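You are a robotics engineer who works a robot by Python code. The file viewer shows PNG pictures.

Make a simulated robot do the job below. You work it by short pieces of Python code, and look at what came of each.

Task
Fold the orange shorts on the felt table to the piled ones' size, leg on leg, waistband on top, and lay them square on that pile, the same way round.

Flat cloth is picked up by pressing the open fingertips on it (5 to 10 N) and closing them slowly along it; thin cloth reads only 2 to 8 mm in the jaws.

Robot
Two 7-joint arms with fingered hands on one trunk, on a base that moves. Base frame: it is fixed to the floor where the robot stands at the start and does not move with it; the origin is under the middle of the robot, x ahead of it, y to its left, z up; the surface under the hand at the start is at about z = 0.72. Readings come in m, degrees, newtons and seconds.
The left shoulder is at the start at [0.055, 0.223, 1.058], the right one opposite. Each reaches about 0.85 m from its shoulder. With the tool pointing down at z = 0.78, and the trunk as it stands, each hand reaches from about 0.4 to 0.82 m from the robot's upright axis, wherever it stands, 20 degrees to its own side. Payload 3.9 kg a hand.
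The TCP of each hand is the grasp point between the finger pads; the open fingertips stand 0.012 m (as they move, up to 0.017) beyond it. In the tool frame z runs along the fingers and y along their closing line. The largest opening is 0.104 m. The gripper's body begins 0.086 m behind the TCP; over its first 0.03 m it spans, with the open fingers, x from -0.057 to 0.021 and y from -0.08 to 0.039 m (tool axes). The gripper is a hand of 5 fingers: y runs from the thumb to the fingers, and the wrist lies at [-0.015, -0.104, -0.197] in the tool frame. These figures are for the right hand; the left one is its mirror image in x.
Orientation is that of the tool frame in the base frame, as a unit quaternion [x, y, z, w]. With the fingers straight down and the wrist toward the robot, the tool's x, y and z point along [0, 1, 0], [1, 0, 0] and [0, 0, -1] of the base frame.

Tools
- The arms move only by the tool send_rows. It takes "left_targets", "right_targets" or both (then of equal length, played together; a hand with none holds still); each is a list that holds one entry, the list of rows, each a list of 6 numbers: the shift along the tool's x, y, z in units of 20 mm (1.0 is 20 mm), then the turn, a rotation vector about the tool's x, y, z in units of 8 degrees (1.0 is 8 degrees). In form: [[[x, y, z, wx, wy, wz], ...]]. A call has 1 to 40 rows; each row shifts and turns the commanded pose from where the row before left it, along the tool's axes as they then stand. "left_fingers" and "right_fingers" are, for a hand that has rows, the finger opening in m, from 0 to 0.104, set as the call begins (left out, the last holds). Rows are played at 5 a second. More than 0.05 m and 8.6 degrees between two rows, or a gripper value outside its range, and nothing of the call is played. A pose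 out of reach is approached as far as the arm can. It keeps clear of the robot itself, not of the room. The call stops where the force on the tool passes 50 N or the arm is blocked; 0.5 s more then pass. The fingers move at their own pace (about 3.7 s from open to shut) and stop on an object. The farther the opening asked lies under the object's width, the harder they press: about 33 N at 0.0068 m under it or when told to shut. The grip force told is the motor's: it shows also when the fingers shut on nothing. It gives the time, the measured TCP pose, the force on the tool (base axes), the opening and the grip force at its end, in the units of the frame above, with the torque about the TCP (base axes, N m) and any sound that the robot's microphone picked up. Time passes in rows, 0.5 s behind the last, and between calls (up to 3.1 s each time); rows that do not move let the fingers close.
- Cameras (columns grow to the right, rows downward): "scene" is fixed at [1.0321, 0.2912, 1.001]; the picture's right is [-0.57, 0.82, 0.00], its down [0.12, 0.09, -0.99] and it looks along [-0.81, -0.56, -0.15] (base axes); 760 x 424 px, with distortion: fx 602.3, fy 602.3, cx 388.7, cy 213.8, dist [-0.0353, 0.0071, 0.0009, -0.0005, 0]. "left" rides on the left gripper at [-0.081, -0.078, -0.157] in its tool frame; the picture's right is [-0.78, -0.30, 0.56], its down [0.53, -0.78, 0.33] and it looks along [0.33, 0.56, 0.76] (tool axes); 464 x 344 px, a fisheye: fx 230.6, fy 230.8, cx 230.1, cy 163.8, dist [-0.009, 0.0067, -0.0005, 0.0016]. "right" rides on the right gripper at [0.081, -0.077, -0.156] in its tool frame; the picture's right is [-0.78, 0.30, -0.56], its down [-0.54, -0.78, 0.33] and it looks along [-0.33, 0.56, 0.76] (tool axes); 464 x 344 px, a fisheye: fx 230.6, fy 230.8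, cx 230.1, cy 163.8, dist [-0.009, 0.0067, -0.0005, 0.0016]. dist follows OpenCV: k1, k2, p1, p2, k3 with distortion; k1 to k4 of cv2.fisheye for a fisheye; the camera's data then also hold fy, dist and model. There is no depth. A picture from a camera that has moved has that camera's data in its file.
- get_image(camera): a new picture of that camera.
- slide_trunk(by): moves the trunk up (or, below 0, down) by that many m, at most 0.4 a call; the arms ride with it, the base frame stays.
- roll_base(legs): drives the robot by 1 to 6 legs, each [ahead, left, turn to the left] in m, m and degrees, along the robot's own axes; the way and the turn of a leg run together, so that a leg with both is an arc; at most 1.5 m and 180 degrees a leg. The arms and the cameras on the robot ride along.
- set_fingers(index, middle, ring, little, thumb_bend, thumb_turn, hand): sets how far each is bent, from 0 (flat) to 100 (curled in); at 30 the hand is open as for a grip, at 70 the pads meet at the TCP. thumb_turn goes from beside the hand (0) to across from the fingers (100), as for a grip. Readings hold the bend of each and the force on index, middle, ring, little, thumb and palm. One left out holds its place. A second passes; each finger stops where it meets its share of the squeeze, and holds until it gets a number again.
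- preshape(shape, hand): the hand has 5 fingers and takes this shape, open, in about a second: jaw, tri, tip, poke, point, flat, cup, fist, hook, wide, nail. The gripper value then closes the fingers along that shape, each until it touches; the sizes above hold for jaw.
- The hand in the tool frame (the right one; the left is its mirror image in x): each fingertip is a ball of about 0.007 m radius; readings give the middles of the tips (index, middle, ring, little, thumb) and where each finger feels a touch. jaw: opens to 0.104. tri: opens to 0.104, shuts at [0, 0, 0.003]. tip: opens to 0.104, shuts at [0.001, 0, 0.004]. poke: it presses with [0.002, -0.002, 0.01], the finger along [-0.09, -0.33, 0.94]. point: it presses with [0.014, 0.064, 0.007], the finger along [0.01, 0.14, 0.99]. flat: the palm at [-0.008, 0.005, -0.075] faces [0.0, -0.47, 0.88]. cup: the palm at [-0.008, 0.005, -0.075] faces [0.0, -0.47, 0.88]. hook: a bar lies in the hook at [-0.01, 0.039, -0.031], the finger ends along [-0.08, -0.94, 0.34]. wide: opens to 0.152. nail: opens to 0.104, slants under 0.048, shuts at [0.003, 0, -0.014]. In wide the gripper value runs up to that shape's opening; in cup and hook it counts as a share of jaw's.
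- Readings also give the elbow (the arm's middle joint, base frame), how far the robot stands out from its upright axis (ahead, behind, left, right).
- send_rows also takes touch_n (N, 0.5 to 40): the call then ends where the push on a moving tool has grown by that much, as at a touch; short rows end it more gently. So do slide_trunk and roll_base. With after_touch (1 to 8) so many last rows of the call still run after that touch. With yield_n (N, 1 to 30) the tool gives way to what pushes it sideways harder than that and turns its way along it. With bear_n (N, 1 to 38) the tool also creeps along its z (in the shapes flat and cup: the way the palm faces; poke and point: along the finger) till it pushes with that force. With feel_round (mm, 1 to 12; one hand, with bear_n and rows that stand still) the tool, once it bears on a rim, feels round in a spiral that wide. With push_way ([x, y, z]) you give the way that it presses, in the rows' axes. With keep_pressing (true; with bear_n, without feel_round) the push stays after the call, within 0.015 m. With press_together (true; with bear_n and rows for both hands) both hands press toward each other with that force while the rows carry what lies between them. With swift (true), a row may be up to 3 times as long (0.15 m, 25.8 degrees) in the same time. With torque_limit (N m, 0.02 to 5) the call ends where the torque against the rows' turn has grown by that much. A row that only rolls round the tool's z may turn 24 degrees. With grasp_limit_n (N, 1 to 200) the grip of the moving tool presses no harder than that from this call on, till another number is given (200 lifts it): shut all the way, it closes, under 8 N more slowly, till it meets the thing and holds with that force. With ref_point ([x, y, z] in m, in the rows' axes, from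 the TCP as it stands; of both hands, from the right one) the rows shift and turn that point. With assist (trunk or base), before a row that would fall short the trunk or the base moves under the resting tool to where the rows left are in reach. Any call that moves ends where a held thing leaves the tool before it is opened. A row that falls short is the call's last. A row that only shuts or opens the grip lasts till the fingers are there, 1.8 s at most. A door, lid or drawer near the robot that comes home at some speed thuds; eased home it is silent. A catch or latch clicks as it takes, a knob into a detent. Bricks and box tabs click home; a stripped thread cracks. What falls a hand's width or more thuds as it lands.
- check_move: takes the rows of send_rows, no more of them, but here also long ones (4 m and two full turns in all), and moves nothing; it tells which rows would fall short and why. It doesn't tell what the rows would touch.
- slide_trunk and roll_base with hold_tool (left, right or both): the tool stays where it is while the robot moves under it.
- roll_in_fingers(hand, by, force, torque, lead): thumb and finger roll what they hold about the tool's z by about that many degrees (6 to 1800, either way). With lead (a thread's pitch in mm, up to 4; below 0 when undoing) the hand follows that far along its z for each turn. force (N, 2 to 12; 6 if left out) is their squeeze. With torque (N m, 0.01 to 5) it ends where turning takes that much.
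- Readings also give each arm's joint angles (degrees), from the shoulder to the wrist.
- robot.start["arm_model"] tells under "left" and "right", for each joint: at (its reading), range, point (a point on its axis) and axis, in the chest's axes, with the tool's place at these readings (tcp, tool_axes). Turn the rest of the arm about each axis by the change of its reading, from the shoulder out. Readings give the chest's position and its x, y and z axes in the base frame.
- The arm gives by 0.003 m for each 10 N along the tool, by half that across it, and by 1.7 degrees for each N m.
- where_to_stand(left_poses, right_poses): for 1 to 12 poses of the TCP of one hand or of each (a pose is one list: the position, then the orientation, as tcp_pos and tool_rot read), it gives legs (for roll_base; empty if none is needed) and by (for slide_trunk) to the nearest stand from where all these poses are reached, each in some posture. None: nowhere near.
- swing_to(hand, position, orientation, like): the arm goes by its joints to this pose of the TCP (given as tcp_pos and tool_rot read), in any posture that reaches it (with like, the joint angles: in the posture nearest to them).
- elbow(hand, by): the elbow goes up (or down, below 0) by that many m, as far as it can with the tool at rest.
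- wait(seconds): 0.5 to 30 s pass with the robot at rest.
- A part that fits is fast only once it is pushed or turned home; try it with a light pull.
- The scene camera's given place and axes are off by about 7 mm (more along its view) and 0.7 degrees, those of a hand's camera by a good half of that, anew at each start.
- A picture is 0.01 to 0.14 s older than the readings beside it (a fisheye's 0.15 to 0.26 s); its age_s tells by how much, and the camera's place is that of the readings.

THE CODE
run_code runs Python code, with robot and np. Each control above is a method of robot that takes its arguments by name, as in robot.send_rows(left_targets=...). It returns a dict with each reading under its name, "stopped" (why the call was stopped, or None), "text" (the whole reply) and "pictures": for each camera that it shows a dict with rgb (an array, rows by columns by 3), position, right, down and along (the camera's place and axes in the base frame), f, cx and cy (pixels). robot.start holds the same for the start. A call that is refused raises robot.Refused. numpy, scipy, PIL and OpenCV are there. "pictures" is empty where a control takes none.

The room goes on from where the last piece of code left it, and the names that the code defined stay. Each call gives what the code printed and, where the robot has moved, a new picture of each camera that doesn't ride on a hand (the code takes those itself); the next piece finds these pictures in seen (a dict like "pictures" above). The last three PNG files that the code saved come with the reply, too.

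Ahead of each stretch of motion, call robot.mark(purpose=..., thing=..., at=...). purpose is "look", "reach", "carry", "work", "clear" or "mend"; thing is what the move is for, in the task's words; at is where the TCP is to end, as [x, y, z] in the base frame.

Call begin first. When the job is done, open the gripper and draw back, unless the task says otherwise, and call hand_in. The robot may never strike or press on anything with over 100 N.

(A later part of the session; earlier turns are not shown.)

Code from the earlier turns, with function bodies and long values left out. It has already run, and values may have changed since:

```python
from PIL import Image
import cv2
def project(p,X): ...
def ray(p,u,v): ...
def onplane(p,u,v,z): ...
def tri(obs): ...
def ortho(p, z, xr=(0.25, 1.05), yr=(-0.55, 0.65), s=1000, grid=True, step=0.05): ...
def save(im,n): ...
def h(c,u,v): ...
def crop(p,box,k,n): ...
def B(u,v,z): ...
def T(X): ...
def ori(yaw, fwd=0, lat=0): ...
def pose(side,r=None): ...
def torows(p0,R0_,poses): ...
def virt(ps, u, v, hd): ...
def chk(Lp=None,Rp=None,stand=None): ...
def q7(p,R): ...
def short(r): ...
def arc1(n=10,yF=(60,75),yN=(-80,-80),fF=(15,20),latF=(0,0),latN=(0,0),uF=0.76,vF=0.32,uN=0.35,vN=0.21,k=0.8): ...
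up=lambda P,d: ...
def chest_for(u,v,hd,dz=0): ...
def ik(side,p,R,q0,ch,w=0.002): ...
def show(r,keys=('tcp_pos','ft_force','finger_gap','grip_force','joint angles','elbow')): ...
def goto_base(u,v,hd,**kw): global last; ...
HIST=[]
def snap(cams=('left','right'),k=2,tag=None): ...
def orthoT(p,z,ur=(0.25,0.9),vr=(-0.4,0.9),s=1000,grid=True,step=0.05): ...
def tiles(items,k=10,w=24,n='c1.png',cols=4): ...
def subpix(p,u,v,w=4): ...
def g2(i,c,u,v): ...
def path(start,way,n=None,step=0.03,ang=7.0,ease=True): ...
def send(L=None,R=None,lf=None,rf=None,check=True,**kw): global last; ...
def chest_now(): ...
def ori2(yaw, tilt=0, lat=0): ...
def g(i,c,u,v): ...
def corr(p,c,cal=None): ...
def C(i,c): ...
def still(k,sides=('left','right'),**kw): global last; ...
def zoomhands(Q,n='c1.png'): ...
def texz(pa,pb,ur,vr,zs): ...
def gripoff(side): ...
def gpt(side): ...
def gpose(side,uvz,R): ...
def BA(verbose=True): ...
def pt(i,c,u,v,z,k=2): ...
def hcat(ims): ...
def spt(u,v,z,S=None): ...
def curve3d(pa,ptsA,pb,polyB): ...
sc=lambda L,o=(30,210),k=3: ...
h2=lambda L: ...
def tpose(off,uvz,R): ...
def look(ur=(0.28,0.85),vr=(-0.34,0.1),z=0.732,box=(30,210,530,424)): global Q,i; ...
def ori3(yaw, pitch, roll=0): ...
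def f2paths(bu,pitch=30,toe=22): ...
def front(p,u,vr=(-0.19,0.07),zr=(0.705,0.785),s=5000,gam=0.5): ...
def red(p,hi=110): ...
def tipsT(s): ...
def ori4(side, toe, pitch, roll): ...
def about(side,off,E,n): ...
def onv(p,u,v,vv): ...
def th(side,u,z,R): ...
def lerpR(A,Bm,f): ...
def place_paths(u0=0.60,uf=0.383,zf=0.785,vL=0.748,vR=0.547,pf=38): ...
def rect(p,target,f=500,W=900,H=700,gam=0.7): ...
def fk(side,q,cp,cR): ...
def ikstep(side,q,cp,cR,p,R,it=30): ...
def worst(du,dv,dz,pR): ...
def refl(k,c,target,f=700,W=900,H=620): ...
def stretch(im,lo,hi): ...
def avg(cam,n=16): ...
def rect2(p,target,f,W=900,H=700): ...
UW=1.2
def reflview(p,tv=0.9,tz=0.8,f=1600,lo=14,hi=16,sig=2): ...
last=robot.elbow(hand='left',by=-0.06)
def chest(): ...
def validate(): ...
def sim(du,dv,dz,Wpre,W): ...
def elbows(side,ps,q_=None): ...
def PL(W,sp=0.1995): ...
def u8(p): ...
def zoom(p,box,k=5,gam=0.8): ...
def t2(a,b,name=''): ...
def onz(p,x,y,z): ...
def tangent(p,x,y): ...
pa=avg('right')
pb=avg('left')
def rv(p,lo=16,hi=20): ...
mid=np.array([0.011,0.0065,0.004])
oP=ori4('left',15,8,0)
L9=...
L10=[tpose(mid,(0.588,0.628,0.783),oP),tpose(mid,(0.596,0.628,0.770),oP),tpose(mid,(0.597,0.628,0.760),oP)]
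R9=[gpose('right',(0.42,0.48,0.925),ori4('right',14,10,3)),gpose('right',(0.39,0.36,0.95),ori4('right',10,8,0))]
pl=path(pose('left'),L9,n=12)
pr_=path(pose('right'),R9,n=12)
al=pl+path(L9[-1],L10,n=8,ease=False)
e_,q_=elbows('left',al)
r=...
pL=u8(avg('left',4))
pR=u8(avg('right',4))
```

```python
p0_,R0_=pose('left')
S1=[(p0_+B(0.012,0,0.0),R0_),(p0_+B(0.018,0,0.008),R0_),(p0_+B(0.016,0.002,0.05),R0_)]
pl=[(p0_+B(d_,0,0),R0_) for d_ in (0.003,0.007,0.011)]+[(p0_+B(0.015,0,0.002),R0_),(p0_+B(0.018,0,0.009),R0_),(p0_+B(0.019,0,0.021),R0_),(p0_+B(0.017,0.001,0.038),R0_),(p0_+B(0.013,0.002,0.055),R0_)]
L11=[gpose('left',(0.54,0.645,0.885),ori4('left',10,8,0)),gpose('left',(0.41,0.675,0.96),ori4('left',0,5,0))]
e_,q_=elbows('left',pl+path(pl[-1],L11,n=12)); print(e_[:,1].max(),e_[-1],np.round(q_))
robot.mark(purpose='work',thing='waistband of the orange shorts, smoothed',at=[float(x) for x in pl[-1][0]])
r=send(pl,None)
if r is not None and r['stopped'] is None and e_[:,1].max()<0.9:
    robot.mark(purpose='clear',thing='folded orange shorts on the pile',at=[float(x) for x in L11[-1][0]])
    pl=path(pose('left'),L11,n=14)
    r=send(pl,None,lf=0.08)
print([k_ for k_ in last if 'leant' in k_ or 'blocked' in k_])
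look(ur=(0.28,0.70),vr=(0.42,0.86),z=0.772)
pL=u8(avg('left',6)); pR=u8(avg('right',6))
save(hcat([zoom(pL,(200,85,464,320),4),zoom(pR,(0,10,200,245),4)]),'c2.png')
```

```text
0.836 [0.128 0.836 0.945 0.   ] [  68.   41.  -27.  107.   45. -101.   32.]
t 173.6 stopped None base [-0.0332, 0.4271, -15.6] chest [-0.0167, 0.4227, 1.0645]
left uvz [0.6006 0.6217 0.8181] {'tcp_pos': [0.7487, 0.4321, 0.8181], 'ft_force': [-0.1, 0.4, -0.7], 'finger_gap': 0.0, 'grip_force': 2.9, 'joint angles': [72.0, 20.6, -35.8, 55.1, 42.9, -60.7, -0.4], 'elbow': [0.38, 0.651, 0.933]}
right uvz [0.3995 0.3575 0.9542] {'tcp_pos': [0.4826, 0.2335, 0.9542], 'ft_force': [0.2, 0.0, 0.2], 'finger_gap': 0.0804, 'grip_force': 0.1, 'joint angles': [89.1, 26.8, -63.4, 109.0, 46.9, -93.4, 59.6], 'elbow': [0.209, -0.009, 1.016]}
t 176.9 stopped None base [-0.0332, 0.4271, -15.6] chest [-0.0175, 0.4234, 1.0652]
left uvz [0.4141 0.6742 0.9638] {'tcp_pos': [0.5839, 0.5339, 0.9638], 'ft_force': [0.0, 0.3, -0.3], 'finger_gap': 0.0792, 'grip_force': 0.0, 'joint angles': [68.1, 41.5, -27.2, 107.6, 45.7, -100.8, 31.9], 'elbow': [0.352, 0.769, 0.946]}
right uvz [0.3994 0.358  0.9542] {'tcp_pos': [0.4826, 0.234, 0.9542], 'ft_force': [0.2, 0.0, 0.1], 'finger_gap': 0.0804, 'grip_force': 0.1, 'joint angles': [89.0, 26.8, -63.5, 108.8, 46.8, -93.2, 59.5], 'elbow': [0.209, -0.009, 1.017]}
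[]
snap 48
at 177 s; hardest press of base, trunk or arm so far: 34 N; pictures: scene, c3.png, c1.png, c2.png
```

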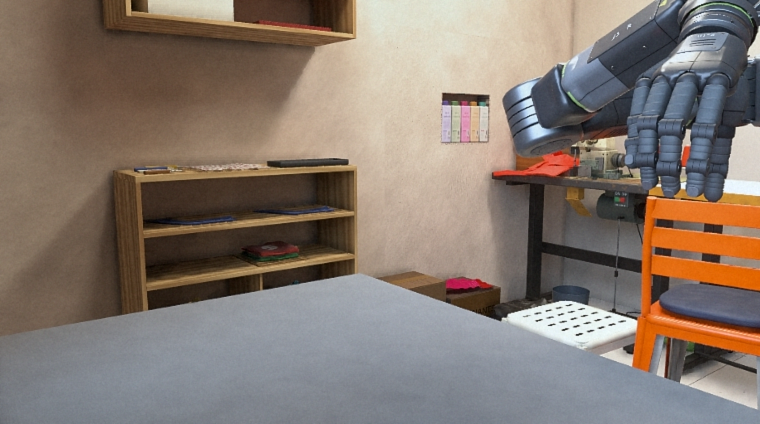

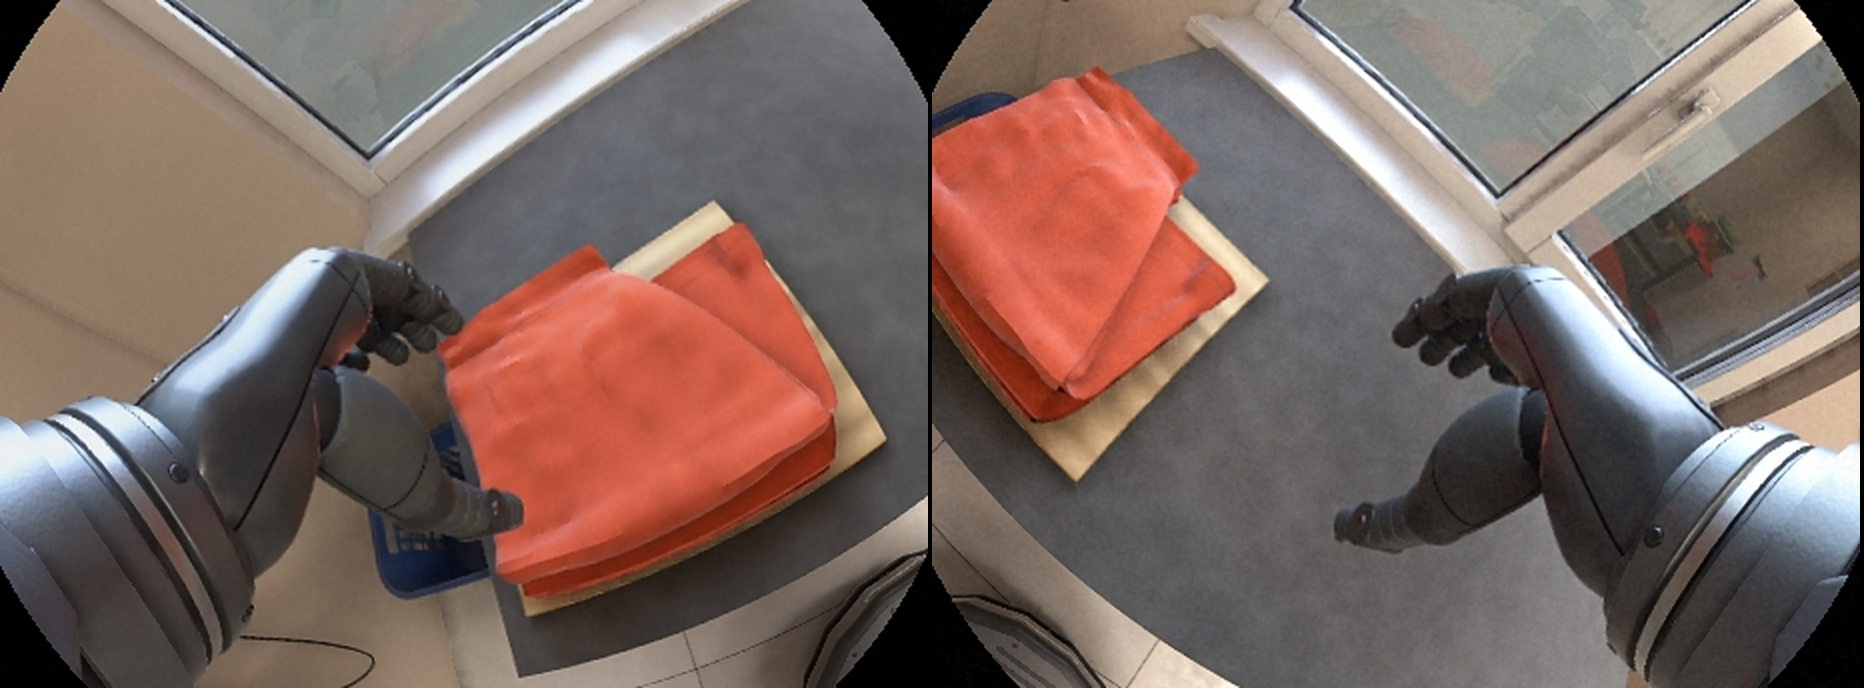

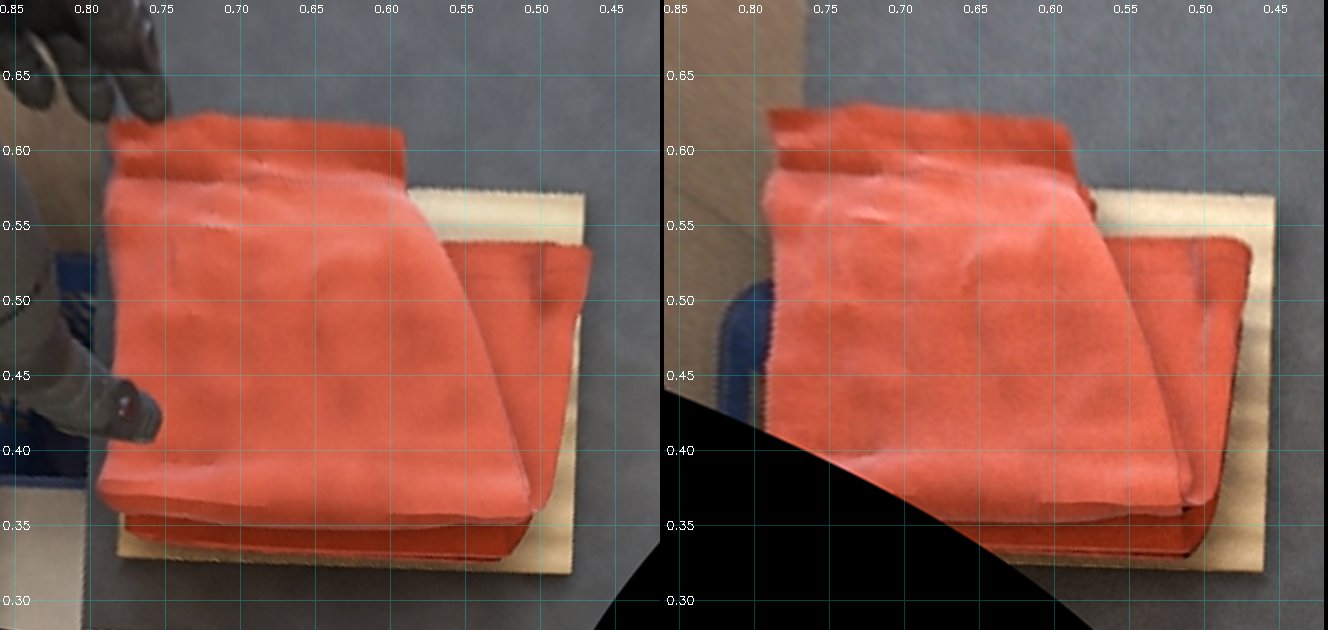

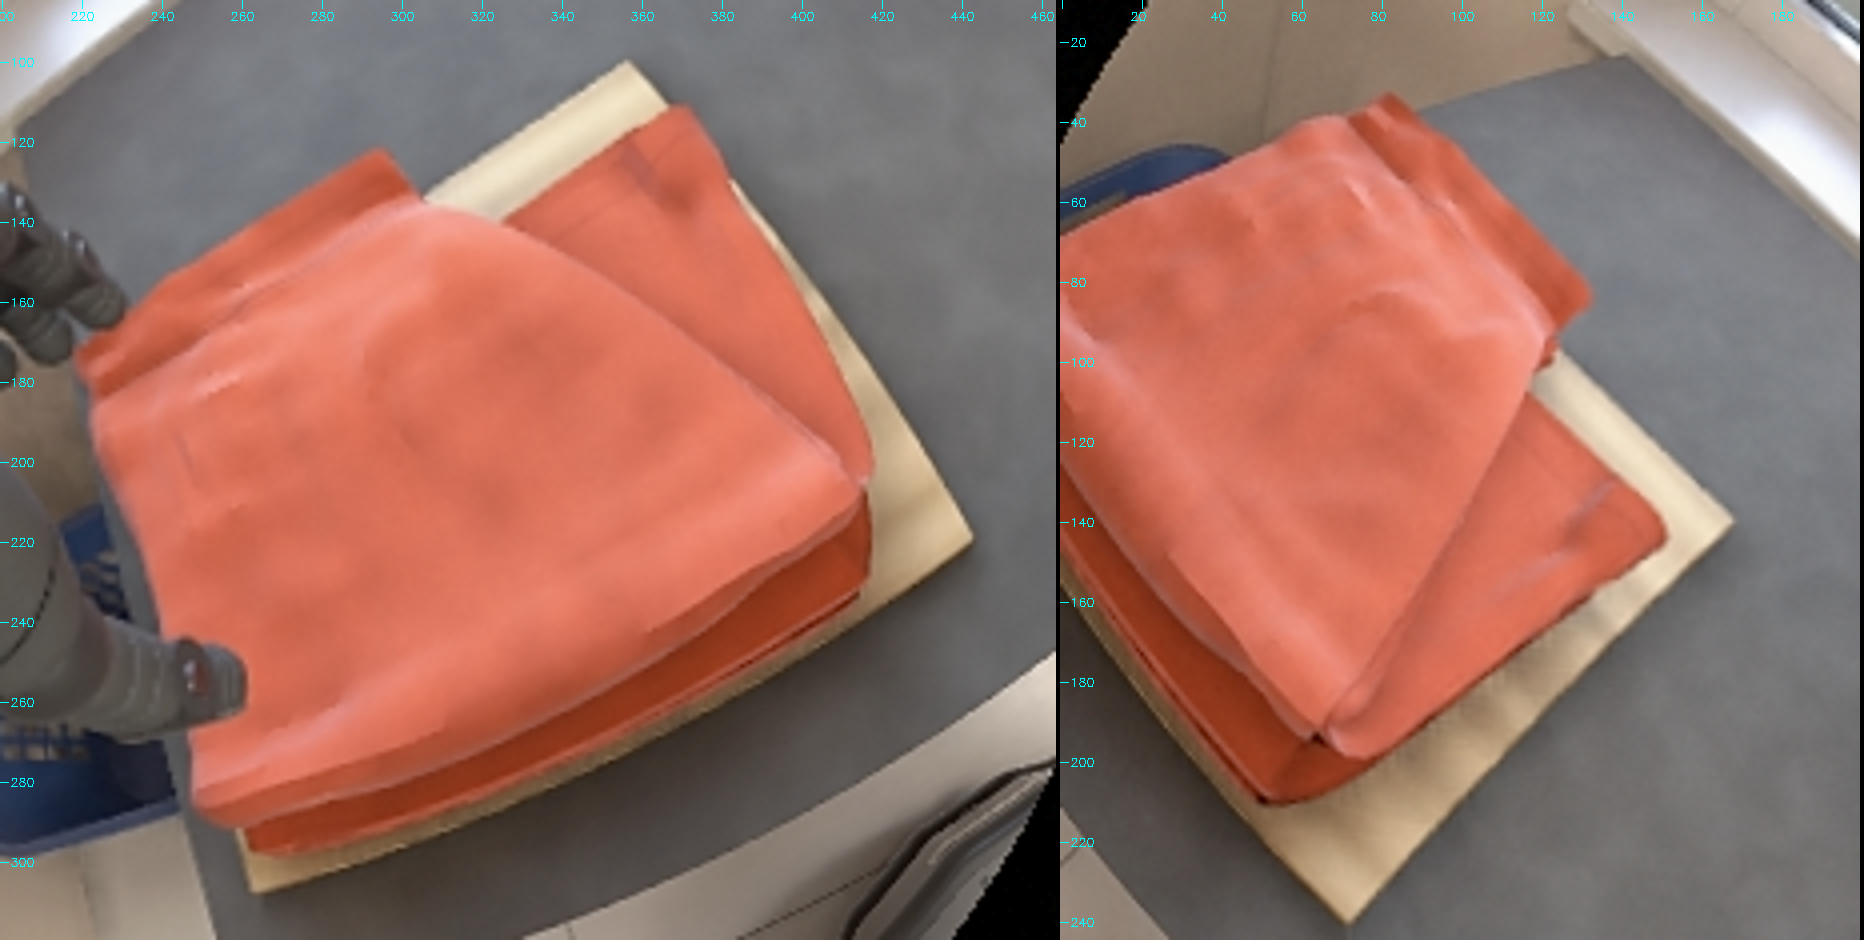

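```python
t2((296,122),(132,83),'waist right tip   (pile .604 .589)')
t2((219,172),(82,33),'waist left tip    (pile .61 .777)')
t2((371,111),(151,143),'hem corner        (pile .533 .498 / .518 .482)')
t2((414,208),(65,193),'fold right end    (pile .338 .515)')
t2((442,219),(72,240),'board near-right  (was .326 .464)')
t2((357,100),(168,139),'board far-right   (was .612 .456)')
print('fold left end',onz(pL,250,288,0.776),' fold middle',onz(pL,330,265,0.772),'pile fold middle',onz(pL,338,273,0.752))
# iron's cord: first picture against now
X_,e_=tri([(C(1,'left'),144,297),(pL,187,332)]); print('cord loop',np.round(T(X_),3),e_)
pa=avg('right',16); pb=avg('left',16)
def rv2(p,tv,tz,f=1300,lo=16,hi=20):
    im,pr=rect2(p,B(2*1.1-0.15,tv,tz),f,900,600)
    im=cv2.GaussianBlur(im,(0,0),2); return im
save(hcat([np.array(Image.fromarray(HIST[k_]['left']['rgb']).crop((100,270,260,344)).resize((800,370),Image.BICUBIC)) for k_ in (41,48)]),'c1.png')
print(np.round(tipsT('left'),3),np.round(tipsT('right'),3))
```

```text
waist right tip   (pile .604 .589) [0.6052 0.59   0.7803] [array([-0.3, -0.8]), array([-0.7,  0.5])]
waist left tip    (pile .61 .777) [0.6117 0.7775 0.7833] [array([-0.3, -0.7]), array([-0.6,  0.4])]
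hem corner        (pile .533 .498 / .518 .482) [0.526  0.4698 0.7838] [array([-0.2, -0.5]), array([-0.4,  0.3])]
fold right end    (pile .338 .515) [0.3585 0.5103 0.7828] [array([-0.5, -1.7]), array([-1.4,  1. ])]
board near-right  (was .326 .464) [0.322  0.4664 0.7296] [array([-0.5, -1.7]), array([-1.4,  1.1])]
board far-right   (was .612 .456) [0.5961 0.4576 0.738 ] [array([-0.4, -1. ]), array([-0.8,  0.6])]
fold left end [0.3693 0.7908 0.776 ]  fold middle [0.3513 0.6553 0.772 ] pile fold middle [0.3358 0.6526 0.752 ]
cord loop [0.328 1.476 0.301] [array([0.5, 0.6]), array([-0.8, -0.6])]
[[0.461 0.668 0.964]
 [0.462 0.685 0.964]
 [0.462 0.701 0.967]
 [0.46  0.716 0.982]
 [0.367 0.674 0.957]] [[0.445 0.372 0.958]
 [0.448 0.356 0.957]
 [0.45  0.339 0.961]
 [0.452 0.325 0.975]
 [0.353 0.349 0.944]]
at 177 s; hardest press of base, trunk or arm so far: 34 N; pictures: c1.png
```

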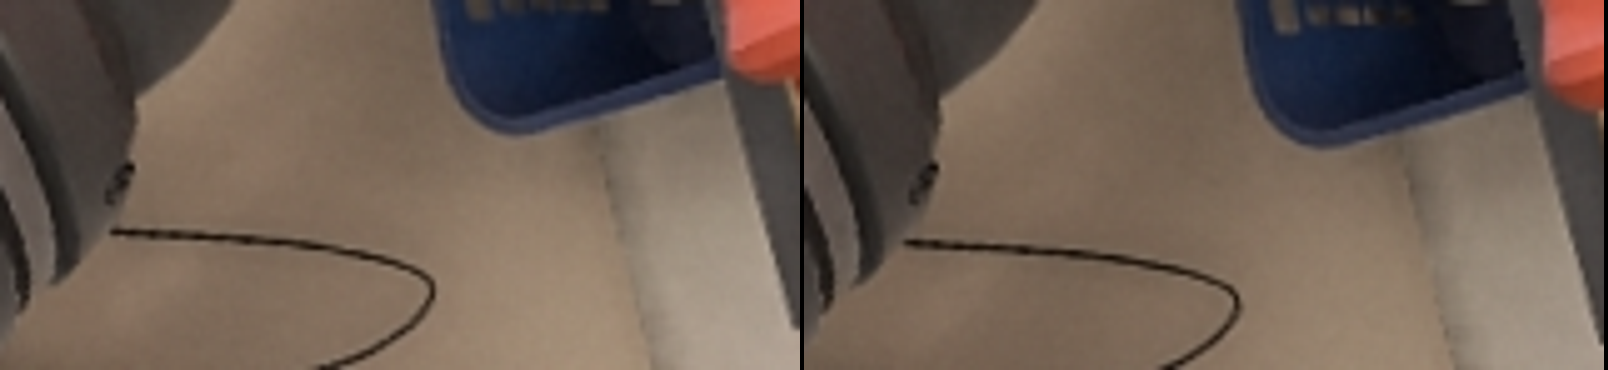

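Request:
hand_in()

```text
Handed in.
```

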